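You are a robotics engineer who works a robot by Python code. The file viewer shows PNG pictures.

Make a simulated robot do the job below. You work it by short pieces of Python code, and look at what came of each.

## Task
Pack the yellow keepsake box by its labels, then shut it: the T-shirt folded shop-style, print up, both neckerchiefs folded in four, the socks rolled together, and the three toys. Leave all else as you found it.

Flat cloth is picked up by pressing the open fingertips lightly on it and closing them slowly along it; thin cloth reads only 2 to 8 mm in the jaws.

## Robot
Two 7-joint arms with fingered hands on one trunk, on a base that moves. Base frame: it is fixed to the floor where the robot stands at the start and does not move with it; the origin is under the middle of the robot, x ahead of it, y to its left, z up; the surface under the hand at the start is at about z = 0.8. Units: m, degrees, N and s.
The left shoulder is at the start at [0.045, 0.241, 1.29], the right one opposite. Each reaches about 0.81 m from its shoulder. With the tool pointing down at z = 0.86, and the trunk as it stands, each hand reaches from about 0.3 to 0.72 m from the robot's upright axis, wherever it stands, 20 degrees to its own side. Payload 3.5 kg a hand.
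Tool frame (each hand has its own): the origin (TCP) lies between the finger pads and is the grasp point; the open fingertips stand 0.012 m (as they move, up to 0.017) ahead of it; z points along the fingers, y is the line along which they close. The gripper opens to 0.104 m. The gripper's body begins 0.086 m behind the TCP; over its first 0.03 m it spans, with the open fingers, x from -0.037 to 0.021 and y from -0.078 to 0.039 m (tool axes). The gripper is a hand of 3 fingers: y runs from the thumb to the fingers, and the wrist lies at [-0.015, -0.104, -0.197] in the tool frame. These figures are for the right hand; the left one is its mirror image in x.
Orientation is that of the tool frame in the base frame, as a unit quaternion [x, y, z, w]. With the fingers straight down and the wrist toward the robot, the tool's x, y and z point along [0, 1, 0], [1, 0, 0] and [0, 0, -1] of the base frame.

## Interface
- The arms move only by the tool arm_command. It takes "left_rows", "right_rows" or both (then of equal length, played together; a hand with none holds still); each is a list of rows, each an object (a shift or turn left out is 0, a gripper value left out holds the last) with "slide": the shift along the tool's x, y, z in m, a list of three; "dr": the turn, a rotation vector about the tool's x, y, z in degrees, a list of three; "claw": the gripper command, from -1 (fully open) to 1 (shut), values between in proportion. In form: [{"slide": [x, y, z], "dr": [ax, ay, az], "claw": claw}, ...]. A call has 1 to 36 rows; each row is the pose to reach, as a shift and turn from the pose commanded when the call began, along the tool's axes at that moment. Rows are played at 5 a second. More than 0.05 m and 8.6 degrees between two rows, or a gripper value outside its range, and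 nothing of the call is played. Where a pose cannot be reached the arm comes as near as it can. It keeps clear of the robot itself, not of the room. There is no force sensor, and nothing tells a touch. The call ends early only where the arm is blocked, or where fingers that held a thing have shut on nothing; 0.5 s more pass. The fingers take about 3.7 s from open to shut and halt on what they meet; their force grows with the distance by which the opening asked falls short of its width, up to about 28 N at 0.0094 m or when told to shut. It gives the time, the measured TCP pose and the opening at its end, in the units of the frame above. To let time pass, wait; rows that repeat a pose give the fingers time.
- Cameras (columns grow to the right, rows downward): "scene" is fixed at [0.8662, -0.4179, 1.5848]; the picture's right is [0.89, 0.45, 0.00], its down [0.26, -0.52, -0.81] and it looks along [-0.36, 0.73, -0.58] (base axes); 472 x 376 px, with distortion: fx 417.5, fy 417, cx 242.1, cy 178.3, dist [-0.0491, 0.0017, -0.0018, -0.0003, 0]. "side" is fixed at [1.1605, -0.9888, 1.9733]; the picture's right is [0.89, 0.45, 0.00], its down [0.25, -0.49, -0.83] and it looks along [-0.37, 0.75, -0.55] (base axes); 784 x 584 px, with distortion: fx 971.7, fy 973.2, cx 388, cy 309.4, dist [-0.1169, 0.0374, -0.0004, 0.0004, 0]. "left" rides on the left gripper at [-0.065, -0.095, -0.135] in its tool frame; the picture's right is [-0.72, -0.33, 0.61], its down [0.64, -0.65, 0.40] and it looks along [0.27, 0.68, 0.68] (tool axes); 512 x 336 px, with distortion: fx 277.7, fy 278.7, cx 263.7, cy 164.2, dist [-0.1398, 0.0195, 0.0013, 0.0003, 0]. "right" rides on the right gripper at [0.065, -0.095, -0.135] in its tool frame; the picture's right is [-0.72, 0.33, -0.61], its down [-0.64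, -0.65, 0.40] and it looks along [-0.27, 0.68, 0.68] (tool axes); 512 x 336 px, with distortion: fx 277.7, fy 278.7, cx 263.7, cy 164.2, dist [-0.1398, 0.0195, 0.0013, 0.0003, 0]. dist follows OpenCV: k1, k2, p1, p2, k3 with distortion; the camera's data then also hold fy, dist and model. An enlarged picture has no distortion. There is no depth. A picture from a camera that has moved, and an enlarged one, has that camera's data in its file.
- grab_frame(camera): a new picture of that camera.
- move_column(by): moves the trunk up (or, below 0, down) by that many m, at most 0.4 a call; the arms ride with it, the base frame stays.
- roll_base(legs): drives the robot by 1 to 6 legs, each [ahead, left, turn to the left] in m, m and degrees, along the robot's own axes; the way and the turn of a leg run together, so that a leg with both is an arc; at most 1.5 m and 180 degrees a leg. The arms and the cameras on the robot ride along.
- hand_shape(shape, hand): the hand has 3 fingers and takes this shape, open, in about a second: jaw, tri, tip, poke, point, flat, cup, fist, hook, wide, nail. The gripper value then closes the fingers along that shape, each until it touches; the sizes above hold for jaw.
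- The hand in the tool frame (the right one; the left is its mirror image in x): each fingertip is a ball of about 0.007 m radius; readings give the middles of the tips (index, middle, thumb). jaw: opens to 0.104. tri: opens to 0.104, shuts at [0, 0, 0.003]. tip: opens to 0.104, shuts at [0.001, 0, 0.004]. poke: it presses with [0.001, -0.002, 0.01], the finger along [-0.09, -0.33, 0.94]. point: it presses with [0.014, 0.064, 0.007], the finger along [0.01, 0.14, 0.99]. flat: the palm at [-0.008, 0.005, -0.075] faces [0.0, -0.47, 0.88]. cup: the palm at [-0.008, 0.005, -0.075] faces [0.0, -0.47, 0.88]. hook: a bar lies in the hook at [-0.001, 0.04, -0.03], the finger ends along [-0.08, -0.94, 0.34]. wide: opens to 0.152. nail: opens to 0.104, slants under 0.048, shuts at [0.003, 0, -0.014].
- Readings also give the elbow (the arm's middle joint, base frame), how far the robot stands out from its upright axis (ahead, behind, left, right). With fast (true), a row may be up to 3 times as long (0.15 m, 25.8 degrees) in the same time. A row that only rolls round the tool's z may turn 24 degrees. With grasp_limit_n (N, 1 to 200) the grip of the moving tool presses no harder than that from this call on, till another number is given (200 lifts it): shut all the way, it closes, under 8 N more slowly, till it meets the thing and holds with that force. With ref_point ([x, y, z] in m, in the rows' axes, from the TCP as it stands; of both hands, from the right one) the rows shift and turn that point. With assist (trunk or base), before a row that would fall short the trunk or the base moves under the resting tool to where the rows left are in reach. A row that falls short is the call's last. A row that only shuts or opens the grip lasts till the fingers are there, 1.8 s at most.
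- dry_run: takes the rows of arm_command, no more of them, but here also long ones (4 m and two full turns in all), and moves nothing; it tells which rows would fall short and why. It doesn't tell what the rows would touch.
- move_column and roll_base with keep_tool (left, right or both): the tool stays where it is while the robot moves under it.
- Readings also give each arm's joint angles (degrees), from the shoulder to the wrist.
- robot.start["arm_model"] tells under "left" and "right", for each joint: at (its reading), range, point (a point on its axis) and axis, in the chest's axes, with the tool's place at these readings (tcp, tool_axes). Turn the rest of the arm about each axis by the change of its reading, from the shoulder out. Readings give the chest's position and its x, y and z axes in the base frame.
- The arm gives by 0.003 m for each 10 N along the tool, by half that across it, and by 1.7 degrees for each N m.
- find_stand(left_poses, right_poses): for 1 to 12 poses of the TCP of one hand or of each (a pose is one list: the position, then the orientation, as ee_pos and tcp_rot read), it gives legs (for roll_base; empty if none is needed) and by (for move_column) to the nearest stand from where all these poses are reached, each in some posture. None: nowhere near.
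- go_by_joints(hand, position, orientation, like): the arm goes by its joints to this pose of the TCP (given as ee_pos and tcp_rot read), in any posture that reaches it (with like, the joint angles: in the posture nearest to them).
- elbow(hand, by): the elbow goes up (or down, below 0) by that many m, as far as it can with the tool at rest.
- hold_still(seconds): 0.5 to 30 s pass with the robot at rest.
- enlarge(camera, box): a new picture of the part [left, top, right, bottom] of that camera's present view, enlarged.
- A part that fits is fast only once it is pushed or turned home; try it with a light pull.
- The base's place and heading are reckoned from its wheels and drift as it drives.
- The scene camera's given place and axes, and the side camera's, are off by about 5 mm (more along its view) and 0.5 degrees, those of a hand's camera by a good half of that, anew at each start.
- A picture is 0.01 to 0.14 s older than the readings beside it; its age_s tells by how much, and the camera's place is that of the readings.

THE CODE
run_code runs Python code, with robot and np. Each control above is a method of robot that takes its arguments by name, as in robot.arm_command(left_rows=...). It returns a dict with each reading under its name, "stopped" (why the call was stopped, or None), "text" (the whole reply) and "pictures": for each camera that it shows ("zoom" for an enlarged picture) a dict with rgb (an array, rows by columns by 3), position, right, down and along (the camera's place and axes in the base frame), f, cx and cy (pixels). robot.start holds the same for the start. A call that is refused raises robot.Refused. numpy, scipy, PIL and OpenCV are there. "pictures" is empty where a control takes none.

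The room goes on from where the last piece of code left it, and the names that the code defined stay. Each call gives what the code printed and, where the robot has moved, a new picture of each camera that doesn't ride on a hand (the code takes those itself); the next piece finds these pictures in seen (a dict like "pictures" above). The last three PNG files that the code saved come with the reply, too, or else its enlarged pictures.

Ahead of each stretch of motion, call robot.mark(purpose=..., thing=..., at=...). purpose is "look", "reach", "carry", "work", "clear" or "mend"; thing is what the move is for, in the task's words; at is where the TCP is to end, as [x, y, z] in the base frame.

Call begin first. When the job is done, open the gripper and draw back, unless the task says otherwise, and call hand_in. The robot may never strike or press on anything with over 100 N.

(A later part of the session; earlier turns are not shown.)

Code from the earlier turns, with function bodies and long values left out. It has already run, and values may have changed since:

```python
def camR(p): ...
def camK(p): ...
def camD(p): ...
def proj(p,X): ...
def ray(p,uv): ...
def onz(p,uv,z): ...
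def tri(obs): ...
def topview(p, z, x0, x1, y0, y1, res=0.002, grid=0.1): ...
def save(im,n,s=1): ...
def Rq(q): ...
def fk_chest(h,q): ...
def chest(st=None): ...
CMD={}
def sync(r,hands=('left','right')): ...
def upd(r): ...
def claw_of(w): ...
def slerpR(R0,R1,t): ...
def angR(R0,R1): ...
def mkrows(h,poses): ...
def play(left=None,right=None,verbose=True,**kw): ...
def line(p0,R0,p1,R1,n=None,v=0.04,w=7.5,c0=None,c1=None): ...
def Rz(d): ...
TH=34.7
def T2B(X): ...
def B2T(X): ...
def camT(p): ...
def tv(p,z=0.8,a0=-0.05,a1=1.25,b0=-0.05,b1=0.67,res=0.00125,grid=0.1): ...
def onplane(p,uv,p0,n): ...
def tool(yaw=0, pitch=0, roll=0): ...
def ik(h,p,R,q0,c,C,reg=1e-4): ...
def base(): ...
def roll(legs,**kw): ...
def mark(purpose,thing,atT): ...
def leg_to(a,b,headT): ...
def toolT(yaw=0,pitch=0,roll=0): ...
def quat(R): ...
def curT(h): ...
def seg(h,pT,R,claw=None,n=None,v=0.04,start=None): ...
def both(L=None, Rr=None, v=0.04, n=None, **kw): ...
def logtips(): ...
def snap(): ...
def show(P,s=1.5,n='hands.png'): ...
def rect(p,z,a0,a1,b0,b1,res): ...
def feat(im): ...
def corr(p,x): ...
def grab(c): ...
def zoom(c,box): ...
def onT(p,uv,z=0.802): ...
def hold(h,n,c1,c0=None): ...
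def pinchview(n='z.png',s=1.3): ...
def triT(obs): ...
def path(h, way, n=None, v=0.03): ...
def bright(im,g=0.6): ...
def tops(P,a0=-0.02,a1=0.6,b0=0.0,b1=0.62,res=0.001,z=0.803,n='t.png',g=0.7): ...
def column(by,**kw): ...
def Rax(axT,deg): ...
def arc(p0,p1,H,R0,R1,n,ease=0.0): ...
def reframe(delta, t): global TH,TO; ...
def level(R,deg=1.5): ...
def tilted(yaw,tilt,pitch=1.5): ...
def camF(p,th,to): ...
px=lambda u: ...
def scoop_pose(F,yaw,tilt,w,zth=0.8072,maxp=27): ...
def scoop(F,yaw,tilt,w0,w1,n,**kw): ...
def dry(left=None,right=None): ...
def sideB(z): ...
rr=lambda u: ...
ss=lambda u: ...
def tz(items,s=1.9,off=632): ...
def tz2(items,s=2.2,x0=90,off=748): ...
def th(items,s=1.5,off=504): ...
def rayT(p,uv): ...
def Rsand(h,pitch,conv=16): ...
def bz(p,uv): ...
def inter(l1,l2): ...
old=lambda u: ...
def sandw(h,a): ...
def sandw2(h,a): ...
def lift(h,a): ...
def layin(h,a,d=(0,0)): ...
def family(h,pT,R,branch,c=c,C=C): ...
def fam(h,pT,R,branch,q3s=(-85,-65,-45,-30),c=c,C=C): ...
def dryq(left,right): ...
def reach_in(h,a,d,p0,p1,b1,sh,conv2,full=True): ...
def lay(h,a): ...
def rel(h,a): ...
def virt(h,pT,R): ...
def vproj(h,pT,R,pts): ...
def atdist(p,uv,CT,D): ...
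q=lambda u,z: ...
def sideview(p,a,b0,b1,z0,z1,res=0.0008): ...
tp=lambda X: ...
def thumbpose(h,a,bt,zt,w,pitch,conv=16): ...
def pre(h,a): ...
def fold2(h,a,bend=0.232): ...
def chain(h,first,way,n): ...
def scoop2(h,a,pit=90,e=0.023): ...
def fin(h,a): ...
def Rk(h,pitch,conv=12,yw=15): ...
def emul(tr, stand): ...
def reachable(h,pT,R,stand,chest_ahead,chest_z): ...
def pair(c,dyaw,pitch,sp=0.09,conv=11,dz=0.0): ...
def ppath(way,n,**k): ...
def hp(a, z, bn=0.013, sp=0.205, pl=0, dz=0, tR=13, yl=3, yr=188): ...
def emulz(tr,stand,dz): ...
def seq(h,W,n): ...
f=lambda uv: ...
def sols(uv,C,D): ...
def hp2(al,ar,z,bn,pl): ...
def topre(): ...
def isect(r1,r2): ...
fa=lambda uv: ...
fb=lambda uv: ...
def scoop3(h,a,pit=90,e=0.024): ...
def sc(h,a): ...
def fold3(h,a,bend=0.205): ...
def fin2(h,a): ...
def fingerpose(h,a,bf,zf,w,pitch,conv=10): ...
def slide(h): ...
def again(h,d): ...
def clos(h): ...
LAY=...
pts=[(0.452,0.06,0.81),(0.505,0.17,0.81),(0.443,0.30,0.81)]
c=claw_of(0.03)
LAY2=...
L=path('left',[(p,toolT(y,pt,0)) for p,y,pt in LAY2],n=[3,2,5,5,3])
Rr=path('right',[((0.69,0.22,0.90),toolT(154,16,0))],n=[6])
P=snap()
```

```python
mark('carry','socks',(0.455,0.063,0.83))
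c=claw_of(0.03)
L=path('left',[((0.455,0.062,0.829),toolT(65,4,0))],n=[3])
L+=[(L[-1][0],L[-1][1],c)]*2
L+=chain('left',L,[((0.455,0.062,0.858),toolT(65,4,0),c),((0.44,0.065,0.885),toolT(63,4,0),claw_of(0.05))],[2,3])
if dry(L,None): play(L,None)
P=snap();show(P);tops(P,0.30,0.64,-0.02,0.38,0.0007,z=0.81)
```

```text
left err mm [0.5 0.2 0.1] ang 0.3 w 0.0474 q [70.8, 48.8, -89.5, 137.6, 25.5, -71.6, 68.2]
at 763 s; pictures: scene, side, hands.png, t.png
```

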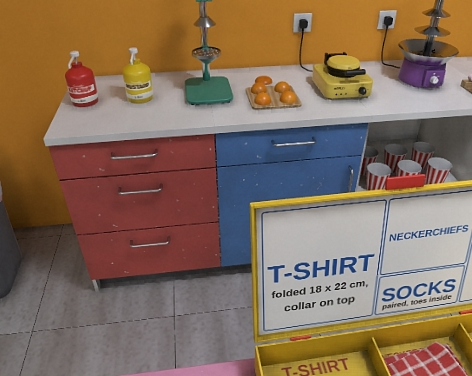

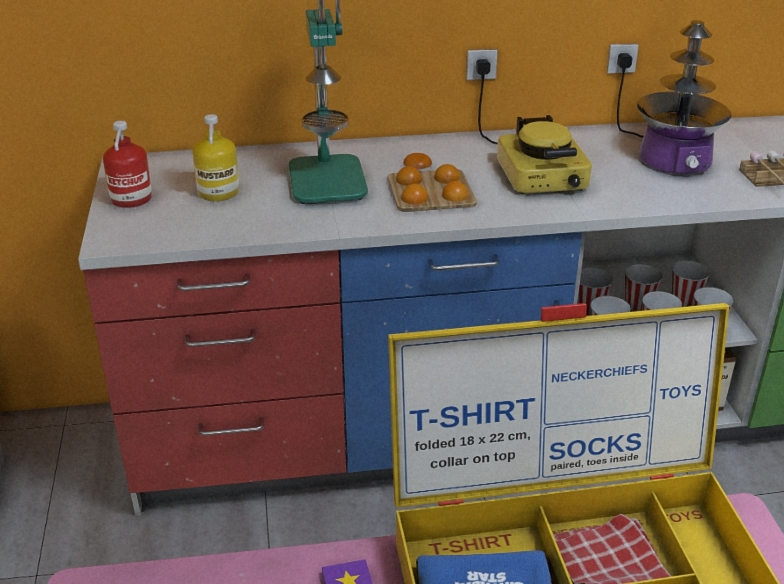

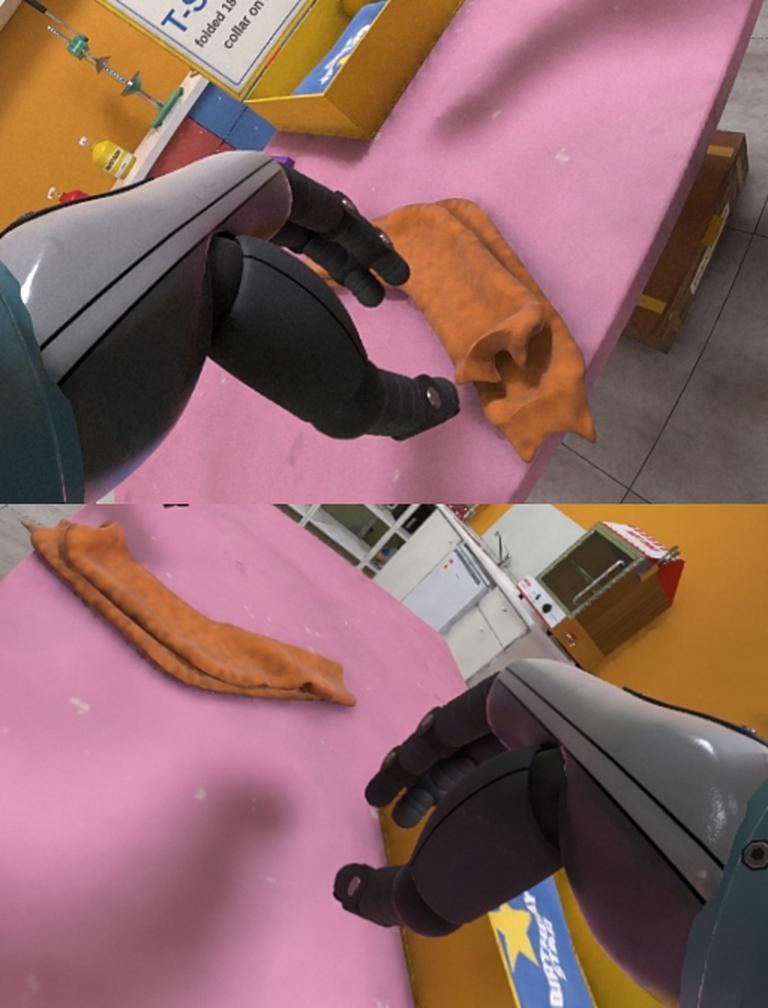

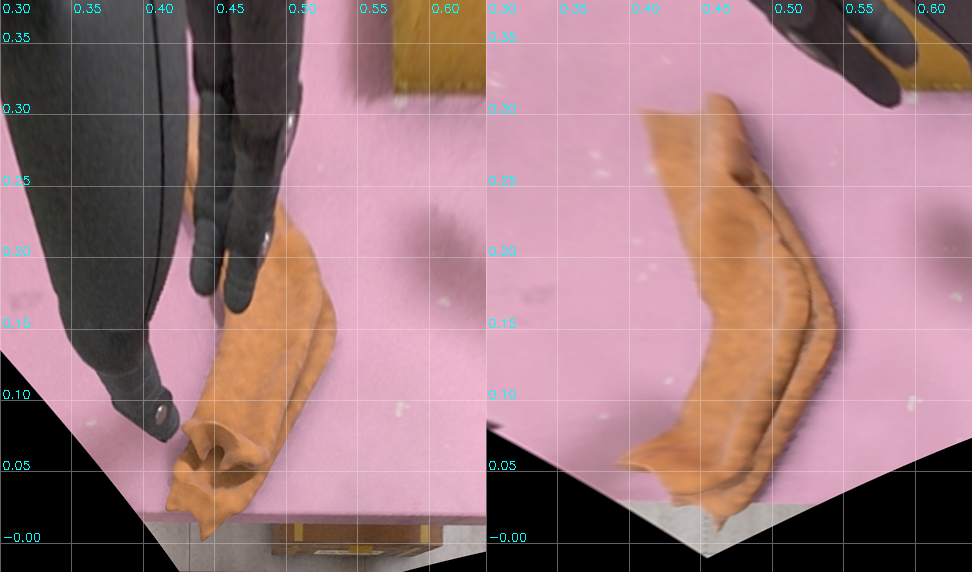

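```python
Za=zoom('left',[280,170,430,320]);Zb=zoom('right',[0,0,130,90]);save(bright(np.hstack([Za['rgb'],Zb['rgb']]),0.7),'a.png',1.5)
print(B2T(Za['position']),B2T(Zb['position']))
```

```text
[ 0.4529 -0.0584  1.0115] [0.7777 0.103  1.0043]
at 763 s; pictures: a.png
```

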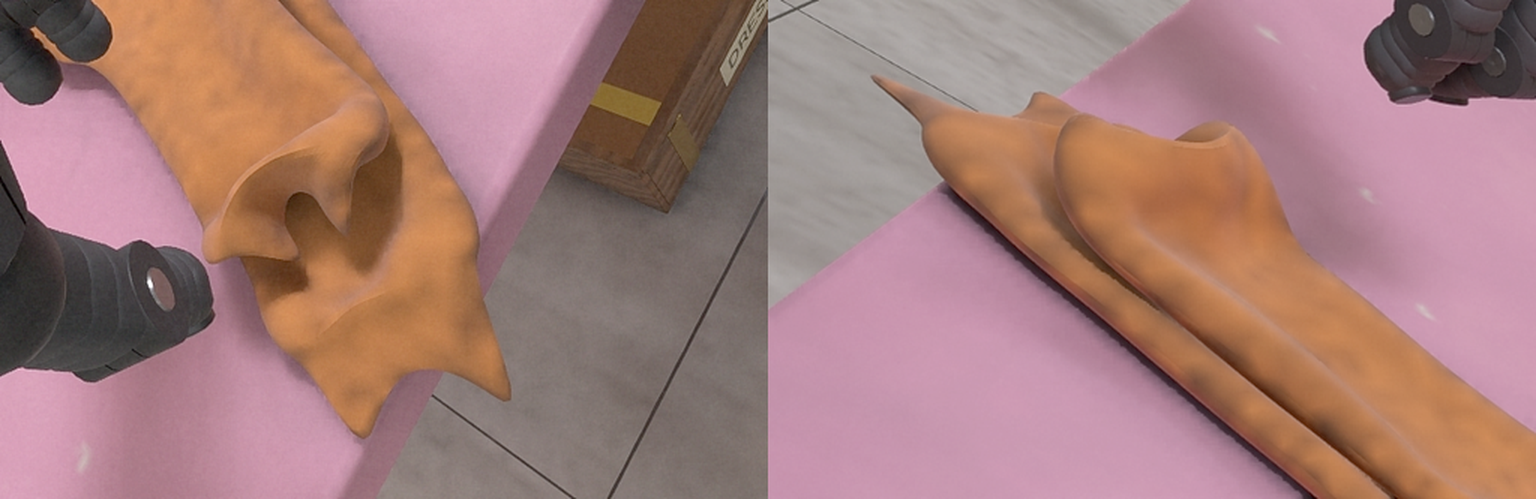

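```python
def fpose(h,F,w,yaw,pitch):
    R=toolT(yaw,pitch,0);RT=Rz(-TH)@R;s=1 if h=='left' else -1
    return (np.array(F)-RT@np.array([0.0025*s,w/2+0.0075,0.004]),R,claw_of(w))
def tpose(h,Tp,w,yaw,pitch):
    R=toolT(yaw,pitch,0);RT=Rz(-TH)@R
    return (np.array(Tp)-RT@np.array([0,-(w/2+0.008),0.003]),R,claw_of(w))
def tips(h,ps):
    RT=Rz(-TH)@ps[1];w=(1-ps[2])*0.052;p=np.array(ps[0])
    return (p+RT@np.array([0,w/2+0.0075,0.004])).round(3),(p+RT@np.array([0,-(w/2+0.008),0.003])).round(3)
W=[fpose('left',*x) for x in(((0.463,0.080,0.85),0.062,63,8),((0.462,0.079,0.8108),0.062,63,10),((0.453,0.062,0.8108),0.056,63,16),((0.447,0.050,0.8125),0.028,63,16),((0.442,0.040,0.817),0.006,63,16))]
for w in W: print(tips('left',w))
L=path('left',W,n=[3,4,4,5,4]);L+=[(L[-1][0],L[-1][1],1.0)]*2
mark('reach','socks',W[-1][0])
if dry(L,None):
    play(L[:11],None)
    P=snap();show(P)
```

```text
(array([0.465, 0.079, 0.85 ]), array([0.43, 0.01, 0.84]))
(array([0.464, 0.078, 0.811]), array([0.429, 0.01 , 0.798]))
(array([0.455, 0.061, 0.811]), array([ 0.424, -0.001,  0.792]))
(array([0.449, 0.049, 0.812]), array([0.43 , 0.011, 0.801]))
(array([0.444, 0.039, 0.817]), array([0.435, 0.02 , 0.812]))
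left err mm [ 0.3 -0.2  0.2] ang 0.1 w 0.0555 q [50.3, 51.6, -97.5, 134.3, -15.9, -62.7, 79.8]
at 765 s; pictures: scene, side, hands.png
```

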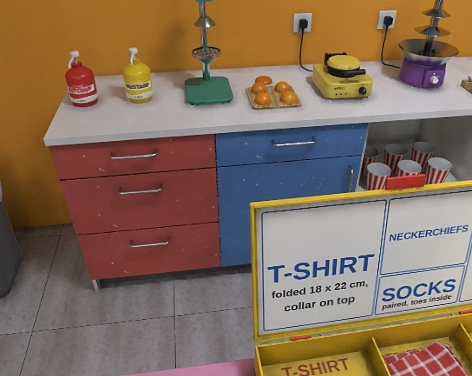

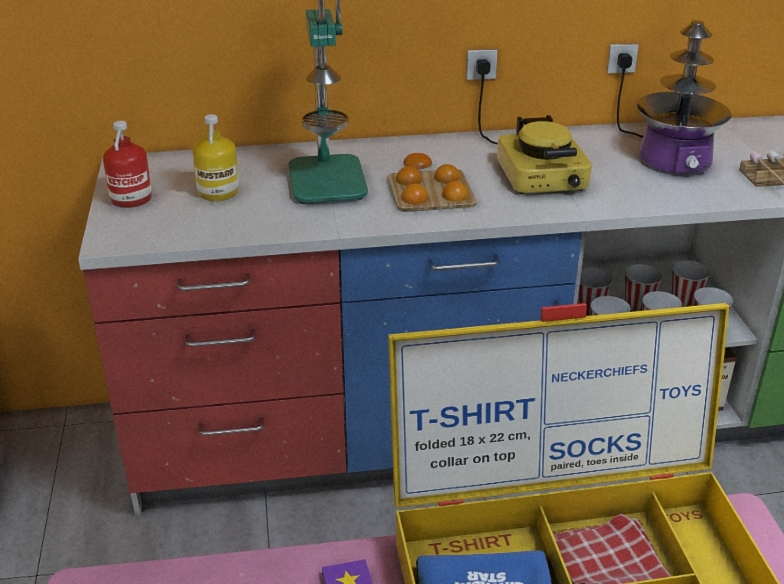

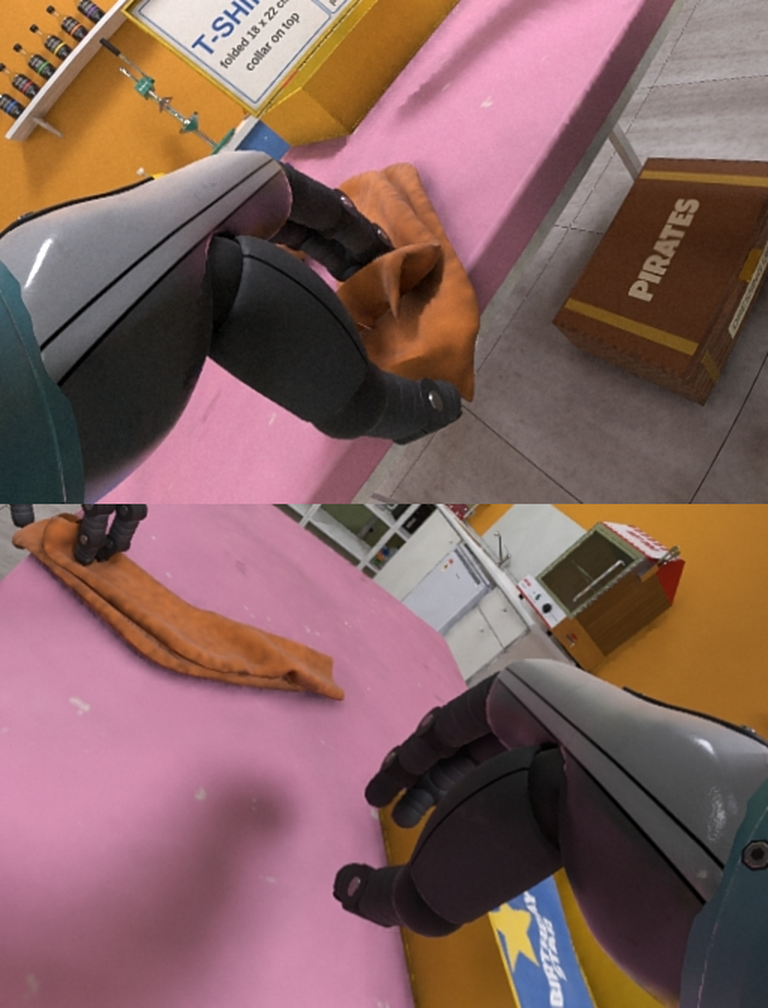

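```python
Za=zoom('left',[210,150,340,300]);Zb=zoom('right',[0,0,100,70]);save(bright(np.hstack([Za['rgb'],Zb['rgb']]),0.6),'a.png',1.5)
```

```text
at 765 s; pictures: a.png
```

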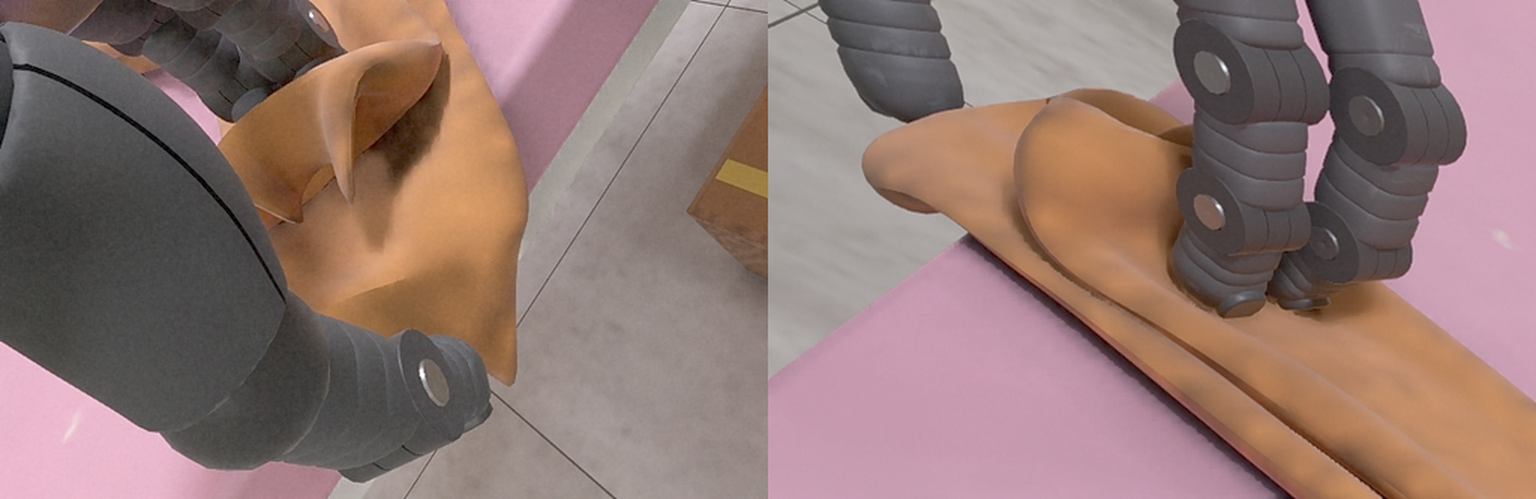

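```python
S,e_=triT([(Za,np.array((526,200))/1.5),(Zb,np.array((866-768,165))/1.5)]);print(S.round(3),e_)
o=B2T(Za['position']);d=Rz(-TH)@ray(Za,[np.array((513,383))/1.5])[0]
for z in(0.80,0.79,0.78,0.77): 
    X=o+d*(z-o[2])/d[2];print(X.round(3),round(np.linalg.norm(X-S),3),np.array(proj(Zb,np.array([T2B(X)])))[0]*1.5+[768,0])
```

```text
[0.461 0.007 0.793] [0.0007 0.0007]
[ 0.434 -0.018  0.8  ] 0.038 [764.0455 -19.1832]
[ 0.433 -0.009  0.79 ] 0.032 [827.836   66.8465]
[ 0.433 -0.     0.78 ] 0.032 [886.4815 145.9375]
[0.432 0.009 0.77 ] 0.037 [940.5804 218.8968]
at 765 s; pictures: none, as the robot has not moved
```

```python
def fT(h,F,Tb,Tz,yaw):
    # fingers at F, thumb at depth Tb and height Tz, in the plane of yaw
    dh=(F[1]-Tb)/np.sin(np.radians(yaw));dz=F[2]-Tz
    return fpose(h,F,np.hypot(dh,dz)-0.0155,yaw,np.degrees(np.arctan2(dz,dh))+0.8)
F0=(0.453,0.062,0.8115)
W=[fT('left',F0,-0.006,0.765,63),fT('left',F0,0.022,0.763,63),fT('left',(0.452,0.06,0.812),0.0145,0.778,63),fT('left',(0.447,0.05,0.8135),0.0145,0.797,63),fT('left',(0.441,0.038,0.819),0.019,0.809,63)]
for w in W: print(tips('left',w),round(w[2],2))
L=path('left',W,n=[4,4,3,5,5]);L+=[(L[-1][0],L[-1][1],1.0)]*2
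if dry(L,None): play(L,None,grasp_limit_n=10)
logtips()
Za=zoom('left',[210,150,340,300]);Zb=zoom('right',[0,0,100,70]);save(bright(np.hstack([Za['rgb'],Zb['rgb']]),0.6),'a.png',1.5)
```

```text
(array([0.455, 0.061, 0.812]), array([ 0.421, -0.007,  0.765])) -0.42
(array([0.455, 0.061, 0.812]), array([0.435, 0.021, 0.763])) 0.03
(array([0.454, 0.059, 0.812]), array([0.431, 0.013, 0.778])) 0.12
(array([0.449, 0.049, 0.814]), array([0.431, 0.013, 0.797])) 0.47
(array([0.443, 0.037, 0.819]), array([0.433, 0.018, 0.81 ])) 0.85
left err mm [-0.   0.7 -0.3] ang 0.2 w 0.0 q [41.8, 54.6, -95.0, 134.6, -34.2, -59.0, 85.7]
left 1.0 0.0 [[-0.0067, 0.0063, 0.0045], [0.0114, 0.0033, 0.0051], [-0.0017, -0.0102, 0.0035]]
right 0.42 0.0307 [[0.0062, 0.0225, 0.0036], [-0.0113, 0.0219, 0.0029], [-0.0001, -0.0226, 0.0028]]
at 771 s; pictures: scene, side, a.png
```

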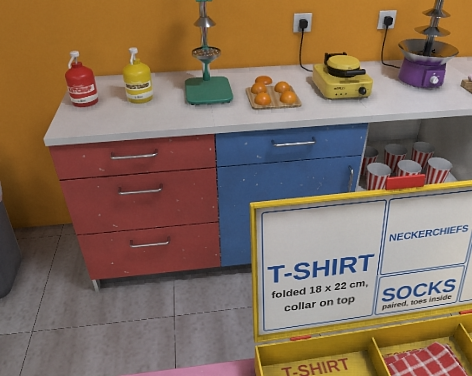

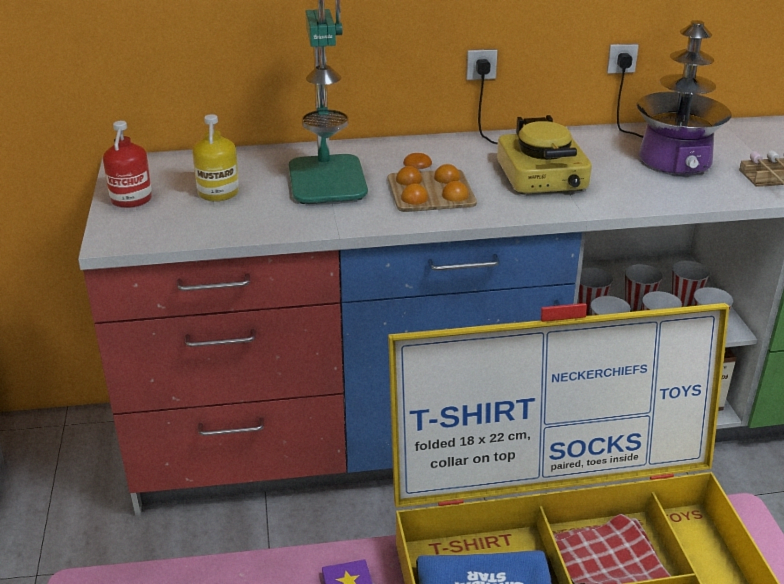

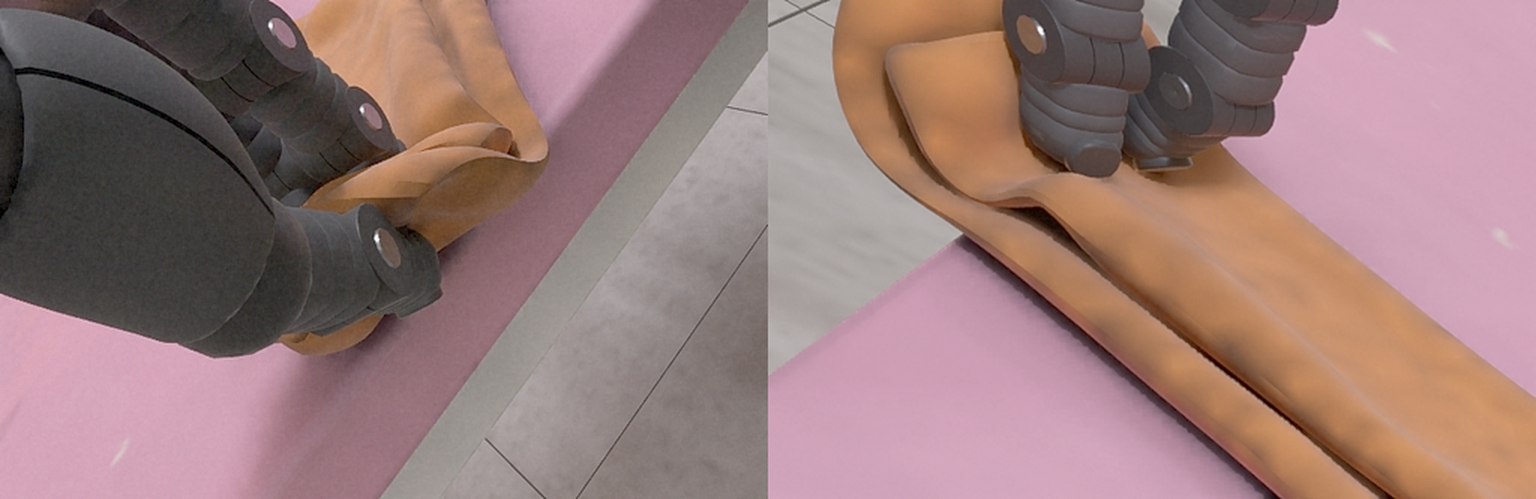

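```python
p0=curT('left');print(p0)
def along(p0,yaw,s,z): return np.array([p0[0]+s*np.cos(np.radians(yaw)),p0[1]+s*np.sin(np.radians(yaw)),z])
W=[(along(p0,63,s,z),toolT(63,pt,0)) for s,z,pt in((0.004,0.843,10),(0.026,0.858,-12),(0.048,0.848,-26),(0.056,0.832,-32))]
L=path('left',W,n=[3,4,3,2])
mark('work','socks',W[-1][0])
if dry(L,None): play(L,None)
Za=zoom('left',[210,150,380,320]);Zb=zoom('right',[10,0,150,100]);save(bright(np.hstack([Za['rgb'],Zb['rgb']]),0.6),'a.png',1.5)
```

```text
[0.4377 0.0261 0.8176]
left err mm [ 0.  -0.   0.3] ang 0.3 w 0.0 q [74.8, 26.4, -86.4, 101.7, 64.4, -84.0, 48.3]
at 774 s; pictures: scene, side, a.png
```

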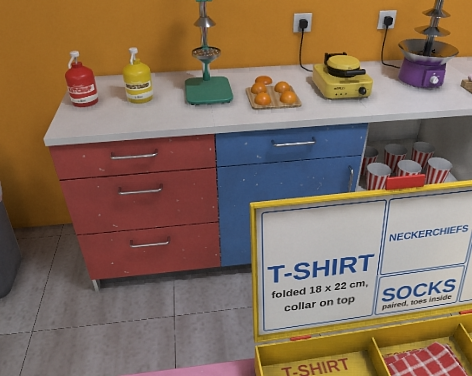

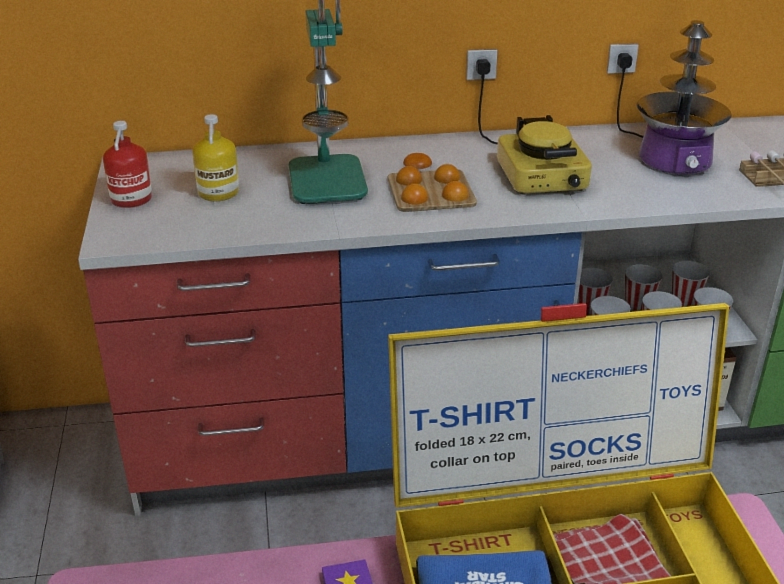

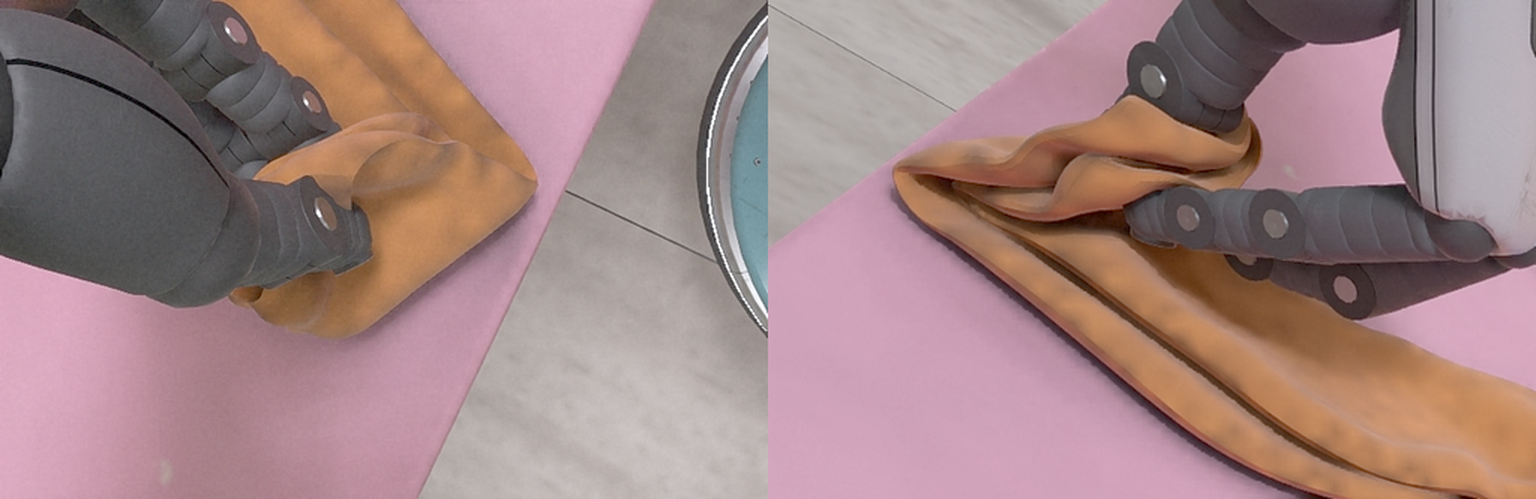

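```python
T0=tips('left',(curT('left'),CMD['left'][1],1.0))[1];print(T0)
W=[tpose('left',along(T0,63,0.005,0.829),0.018,63,-16),tpose('left',along(T0,63,0.013,0.82),0.042,63,2),tpose('left',along(T0,63,0.014,0.8165),0.05,63,6),tpose('left',along(T0,63,0.011,0.845),0.05,63,8),tpose('left',along(T0,63,-0.04,0.85),0.05,63,10)]
for w in W: print(tips('left',w))
L=path('left',W,n=[4,5,2,2,2])
mark('work','socks',W[-1][0])
if dry(L,None): play(L,None)
P=snap();tops(P,0.36,0.60,-0.0,0.34,0.0006,z=0.812)
Za=zoom('left',[210,120,400,320]);Zb=zoom('right',[10,0,170,120]);save(bright(np.hstack([Za['rgb'],Zb['rgb']]),0.6),'a.png',1.5)
```

```text
[0.459 0.069 0.834]
(array([0.476, 0.102, 0.819]), array([0.461, 0.073, 0.829]))
(array([0.491, 0.132, 0.821]), array([0.465, 0.081, 0.82 ]))
(array([0.495, 0.14 , 0.822]), array([0.465, 0.081, 0.816]))
(array([0.494, 0.137, 0.853]), array([0.464, 0.079, 0.845]))
(array([0.47 , 0.091, 0.86 ]), array([0.441, 0.033, 0.85 ]))
left err mm [0.2 0.1 0.2] ang 0.2 w 0.0488 q [60.3, 47.3, -88.7, 136.4, 10.0, -69.7, 69.7]
at 777 s; pictures: scene, side, t.png, a.png
```

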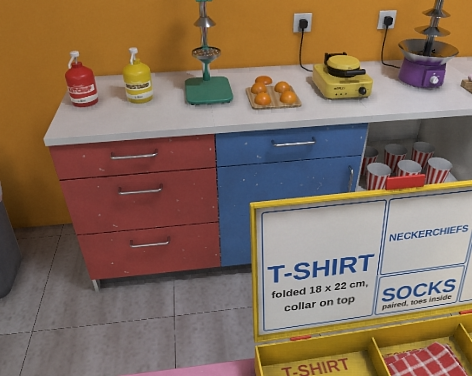

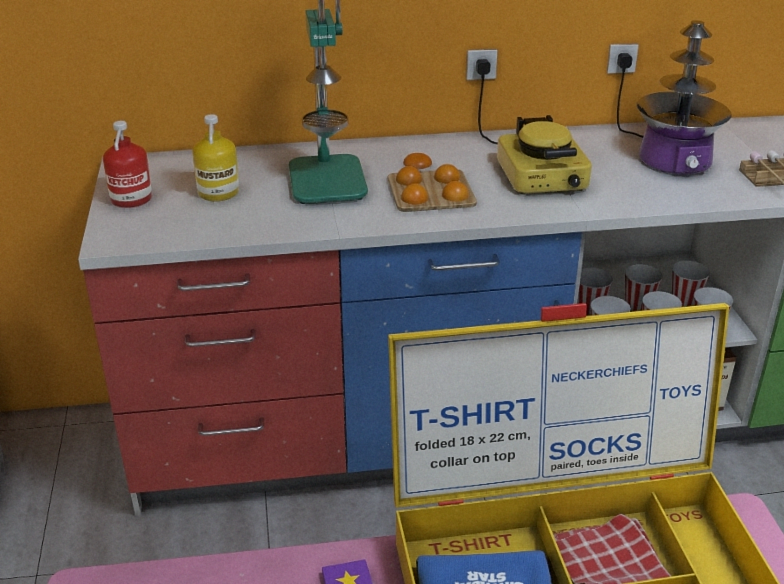

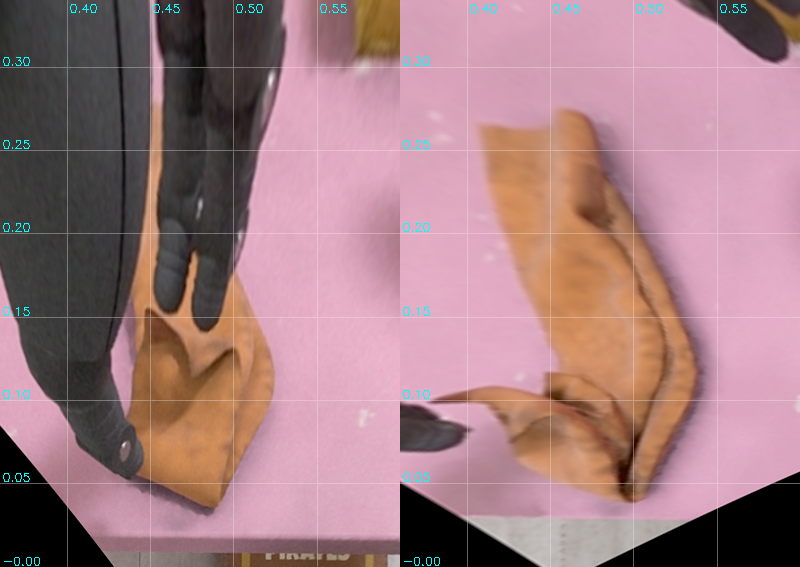

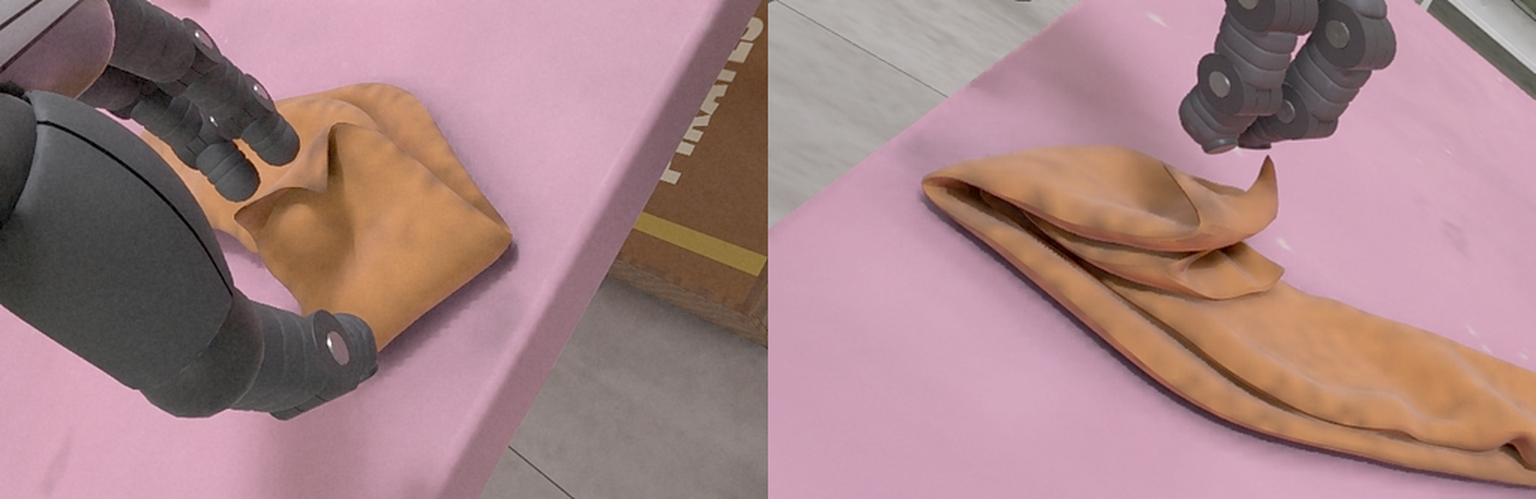

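```python
print(triT([(Za,np.array((512,240))/1.5),(Zb,np.array((922-768,182))/1.5)]))
W=[fpose('left',(0.472,0.076,0.845),0.054,68,9),fpose('left',(0.472,0.075,0.8135),0.054,68,12),fpose('left',(0.458,0.04,0.8135),0.046,68,30)]
for w in W: print(tips('left',w))
L=path('left',W,n=[2,3,5])
W2=[fT('left',(0.455,0.033,0.8135),0.010,0.793,68),fT('left',(0.453,0.028,0.818),0.013,0.806,68)]
L2=chain('left',L,W2,[5,4]);L2+=[(L2[-1][0],L2[-1][1],1.0)]*2
mark('reach','socks',W2[-1][0])
if dry(L+L2,None): play(L,None)
Za=zoom('left',[210,120,400,320]);Zb=zoom('right',[0,0,130,95]);save(bright(np.hstack([Za['rgb'],Zb['rgb']]),0.6),'a.png',1.5)
```

```text
(array([0.4906, 0.038 , 0.8056]), array([0.0014, 0.0014]))
(array([0.474, 0.075, 0.845]), array([0.449, 0.011, 0.835]))
(array([0.474, 0.074, 0.814]), array([0.449, 0.011, 0.8  ]))
(array([0.46 , 0.039, 0.814]), array([ 0.44 , -0.011,  0.784]))
left err mm [0.1 0.8 0.4] ang 0.3 w 0.0455 q [38.1, 48.8, -99.9, 130.7, -46.6, -68.2, 92.5]
at 780 s; pictures: scene, side, a.png
```

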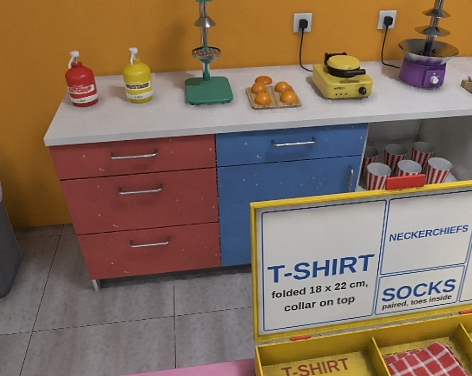

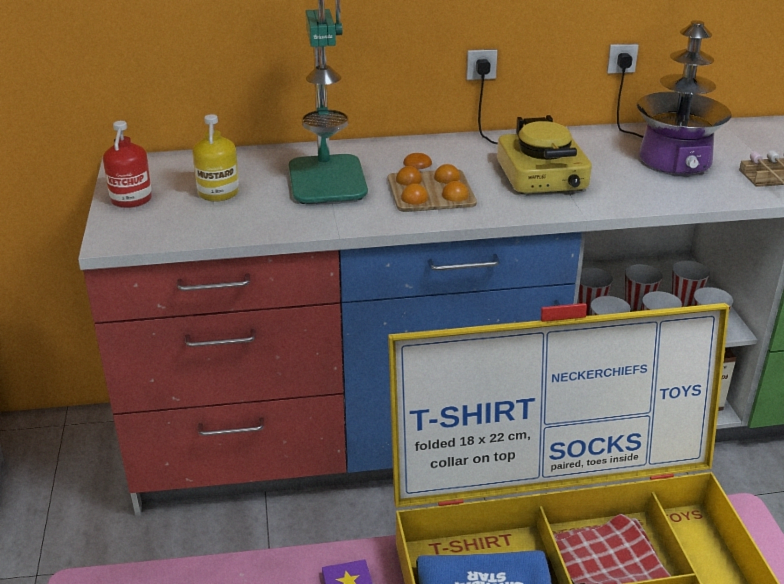

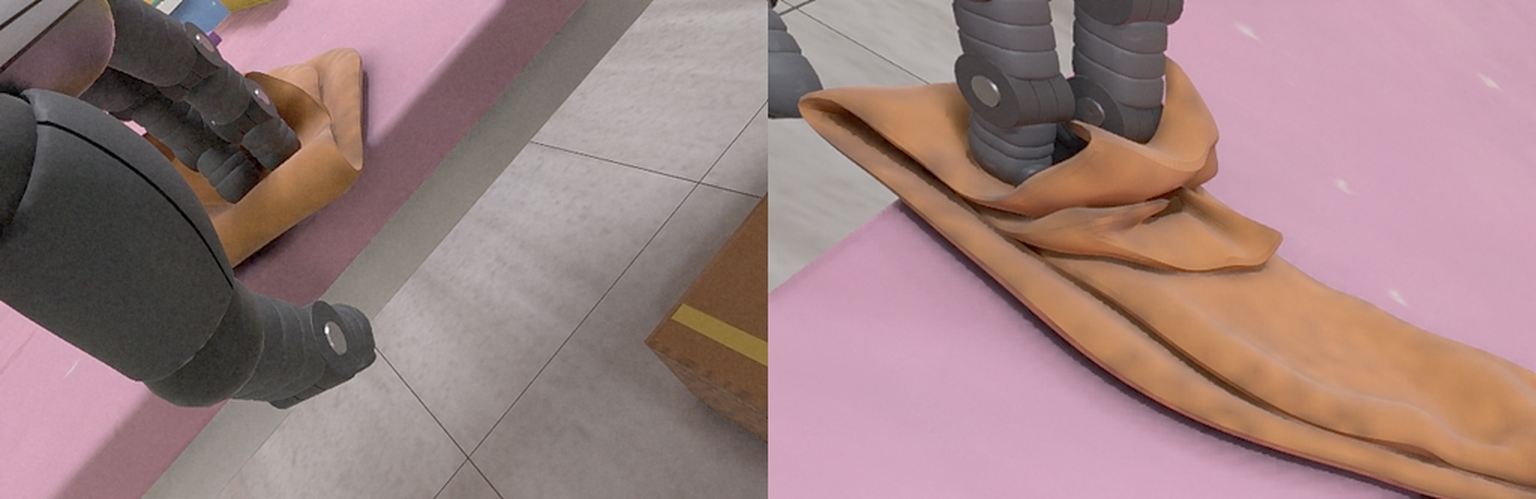

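```python
if dry(L2,None): play(L2,None,grasp_limit_n=10)
logtips();p0=curT('left');print(p0)
W=[(along(p0,76,s,z),toolT(y,pt,0)) for s,z,pt,y in((0.002,0.838,22,68),(0.02,0.864,0,74),(0.042,0.866,-18,82))]
L=path('left',W,n=[3,4,3])
mark('work','socks',W[-1][0])
if dry(L,None): play(L,None)
Za=zoom('left',[210,120,400,320]);Zb=zoom('right',[10,0,150,100]);save(bright(np.hstack([Za['rgb'],Zb['rgb']]),0.6),'a.png',1.5)
```

```text
left err mm [ 0.4 -0.  -0.5] ang 0.5 w 0.0085 q [35.4, 49.1, -99.6, 128.9, -57.7, -67.6, 97.2]
left 1.0 0.0085 [[-0.005, 0.0092, 0.0039], [0.0113, 0.0096, 0.0033], [-0.0013, -0.0087, 0.0021]]
right 0.42 0.0307 [[0.0062, 0.0225, 0.0036], [-0.0113, 0.0219, 0.0029], [-0.0001, -0.0226, 0.0028]]
[0.4515 0.0176 0.8152]
left err mm [-0.1 -0.1  0.1] ang 0.3 w 0.0078 q [63.5, 31.3, -74.1, 122.0, 44.9, -96.5, 72.5]
at 785 s; pictures: scene, side, a.png
```

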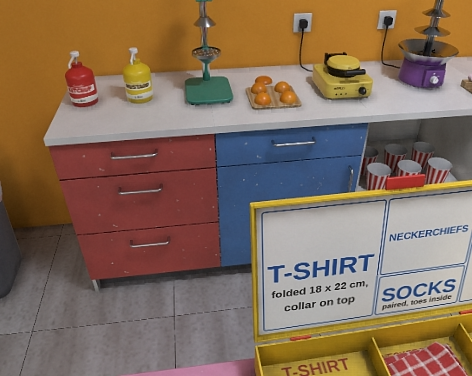

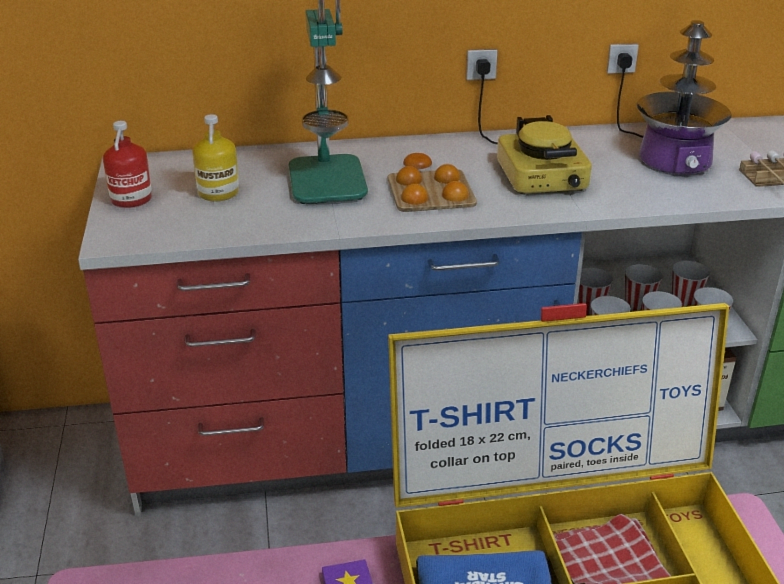

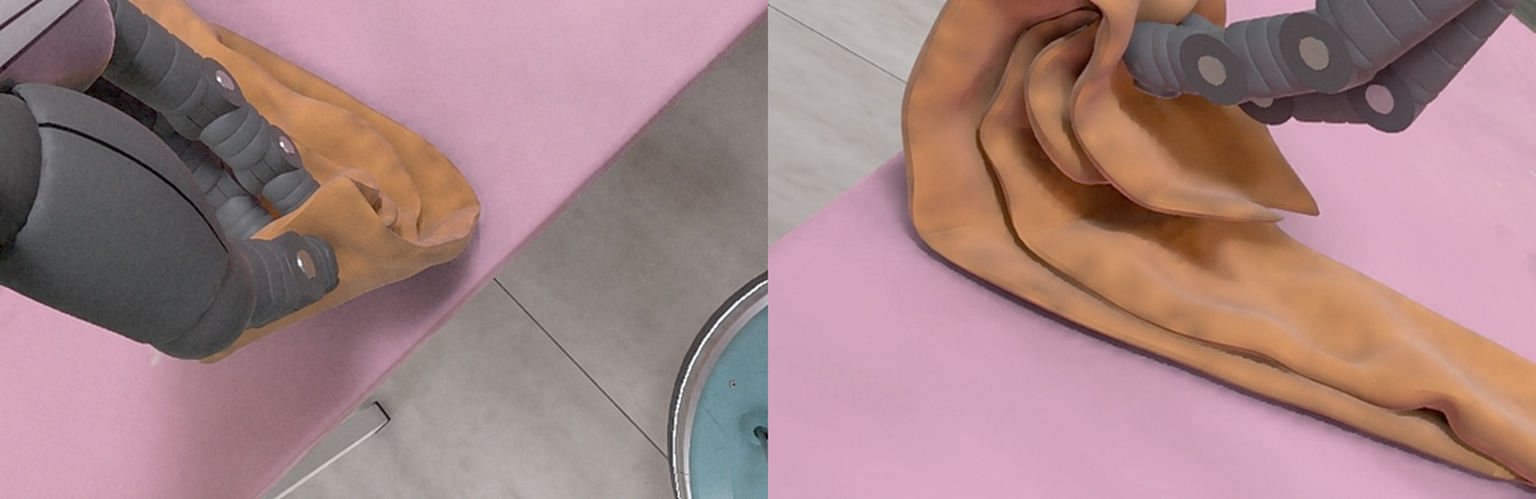

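```python
print(onT(Zb,[np.array([915-768,235])/1.5],0.805),triT([(Za,np.array((478,205))/1.5),(Zb,np.array((915-768,235))/1.5)]))
P=snap();tops(P,0.36,0.60,-0.0,0.34,0.0006,z=0.806);print(curT('left'))
```

```text
[[0.5016 0.0384 0.805 ]] (array([0.4977, 0.0393, 0.803 ]), array([0.0018, 0.0018]))
[0.4616 0.0583 0.866 ]
at 785 s; pictures: t.png
```

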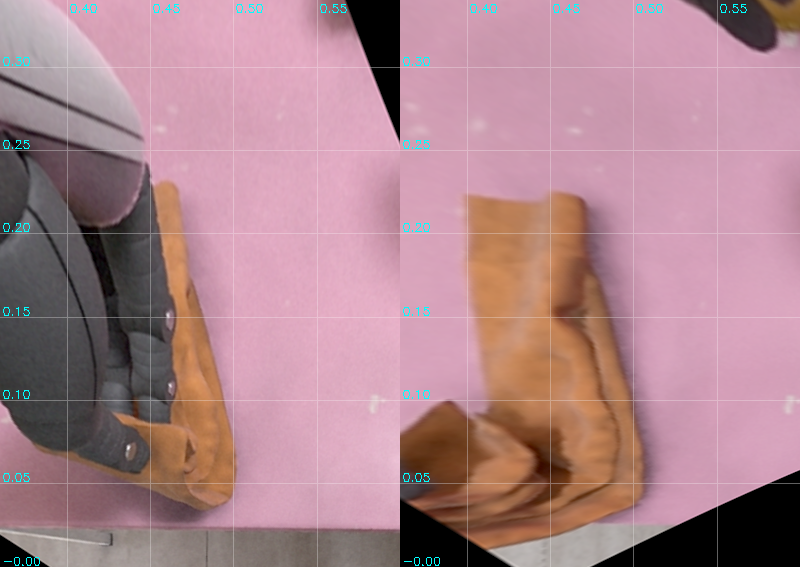

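```python
W=[((0.465,0.076,0.852),toolT(88,-30,0)),((0.467,0.082,0.835),toolT(92,-36,0))]
L=path('left',W,n=[3,3])
mark('work','socks',W[-1][0])
if dry(L,None): play(L,None)
Za=zoom('left',[210,120,400,320]);Zb=zoom('right',[10,0,170,120]);save(bright(np.hstack([Za['rgb'],Zb['rgb']]),0.6),'a.png',1.5)
```

```text
left err mm [ 0.1 -0.  -0.5] ang 0.1 w 0.0078 q [63.2, 23.9, -70.2, 98.1, 58.3, -97.3, 68.4]
at 787 s; pictures: scene, side, a.png
```

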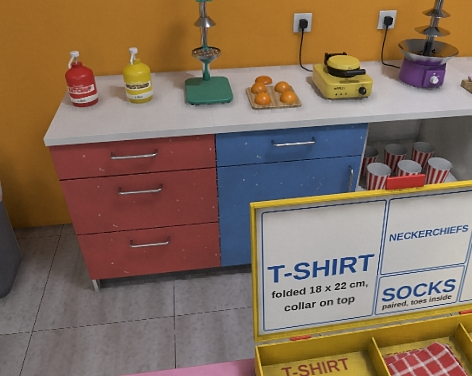

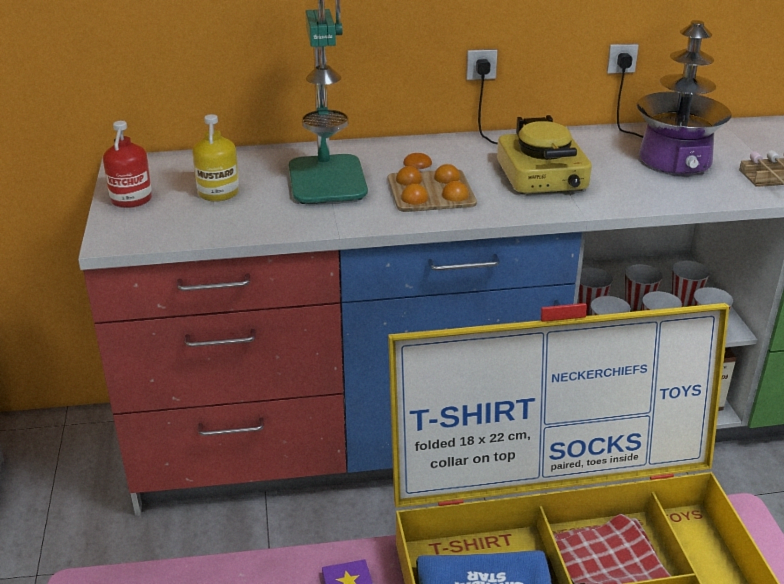

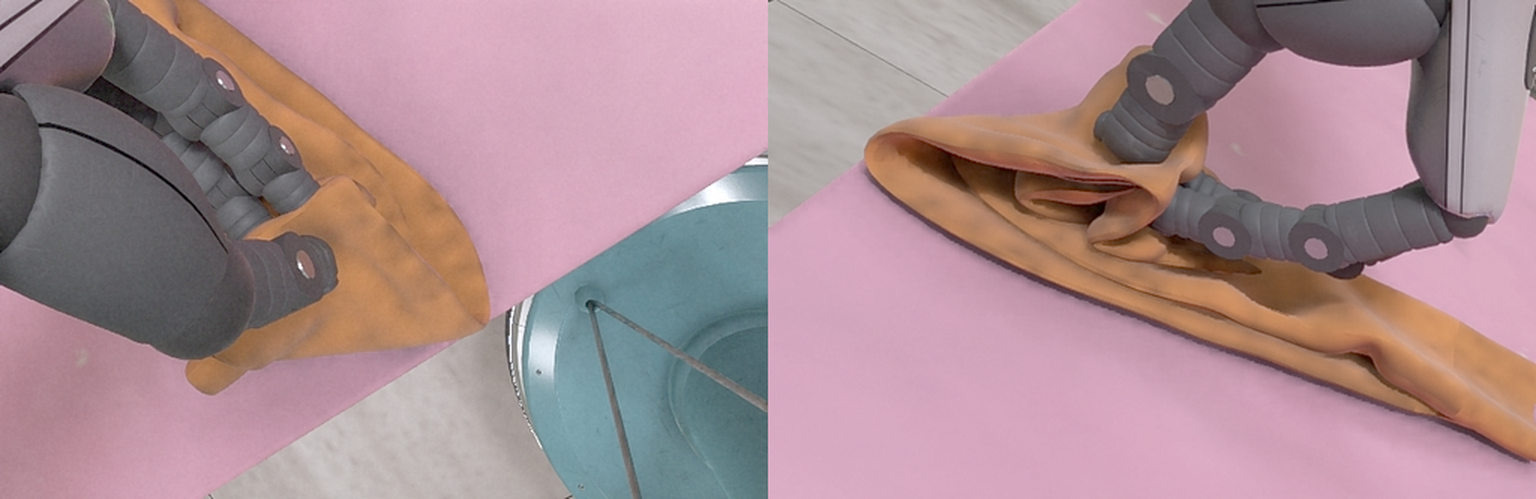

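```python
T0=tips('left',(curT('left'),CMD['left'][1],1.0))[1];print(T0)
Y=92
W=[tpose('left',along(T0,Y,0.003,0.832),0.022,Y,-18),tpose('left',along(T0,Y,0.006,0.825),0.044,Y,2),tpose('left',along(T0,Y,0.006,0.822),0.05,Y,6),tpose('left',along(T0,Y,0.004,0.855),0.05,Y,8),tpose('left',along(T0,Y,-0.05,0.865),0.05,Y,8)]
for w in W: print(tips('left',w))
L=path('left',W,n=[4,5,2,2,2])
mark('work','socks',W[-1][0])
if dry(L,None): play(L,None)
P=snap();tops(P,0.36,0.60,-0.03,0.29,0.0006,z=0.815)
Za=zoom('left',[210,120,400,320]);Zb=zoom('right',[10,0,170,120]);save(bright(np.hstack([Za['rgb'],Zb['rgb']]),0.6),'a.png',1.5)
```

```text
[0.467 0.074 0.837]
(array([0.466, 0.112, 0.819]), array([0.467, 0.077, 0.832]))
(array([0.465, 0.139, 0.826]), array([0.467, 0.08 , 0.825]))
(array([0.465, 0.145, 0.828]), array([0.467, 0.08 , 0.822]))
(array([0.465, 0.143, 0.863]), array([0.467, 0.078, 0.855]))
(array([0.466, 0.089, 0.873]), array([0.469, 0.024, 0.865]))
left err mm [-0.5  0.1 -0.2] ang 0.4 w 0.0503 q [58.6, 29.4, -86.8, 135.0, 7.3, -106.9, 90.7]
at 791 s; pictures: scene, side, t.png, a.png
```

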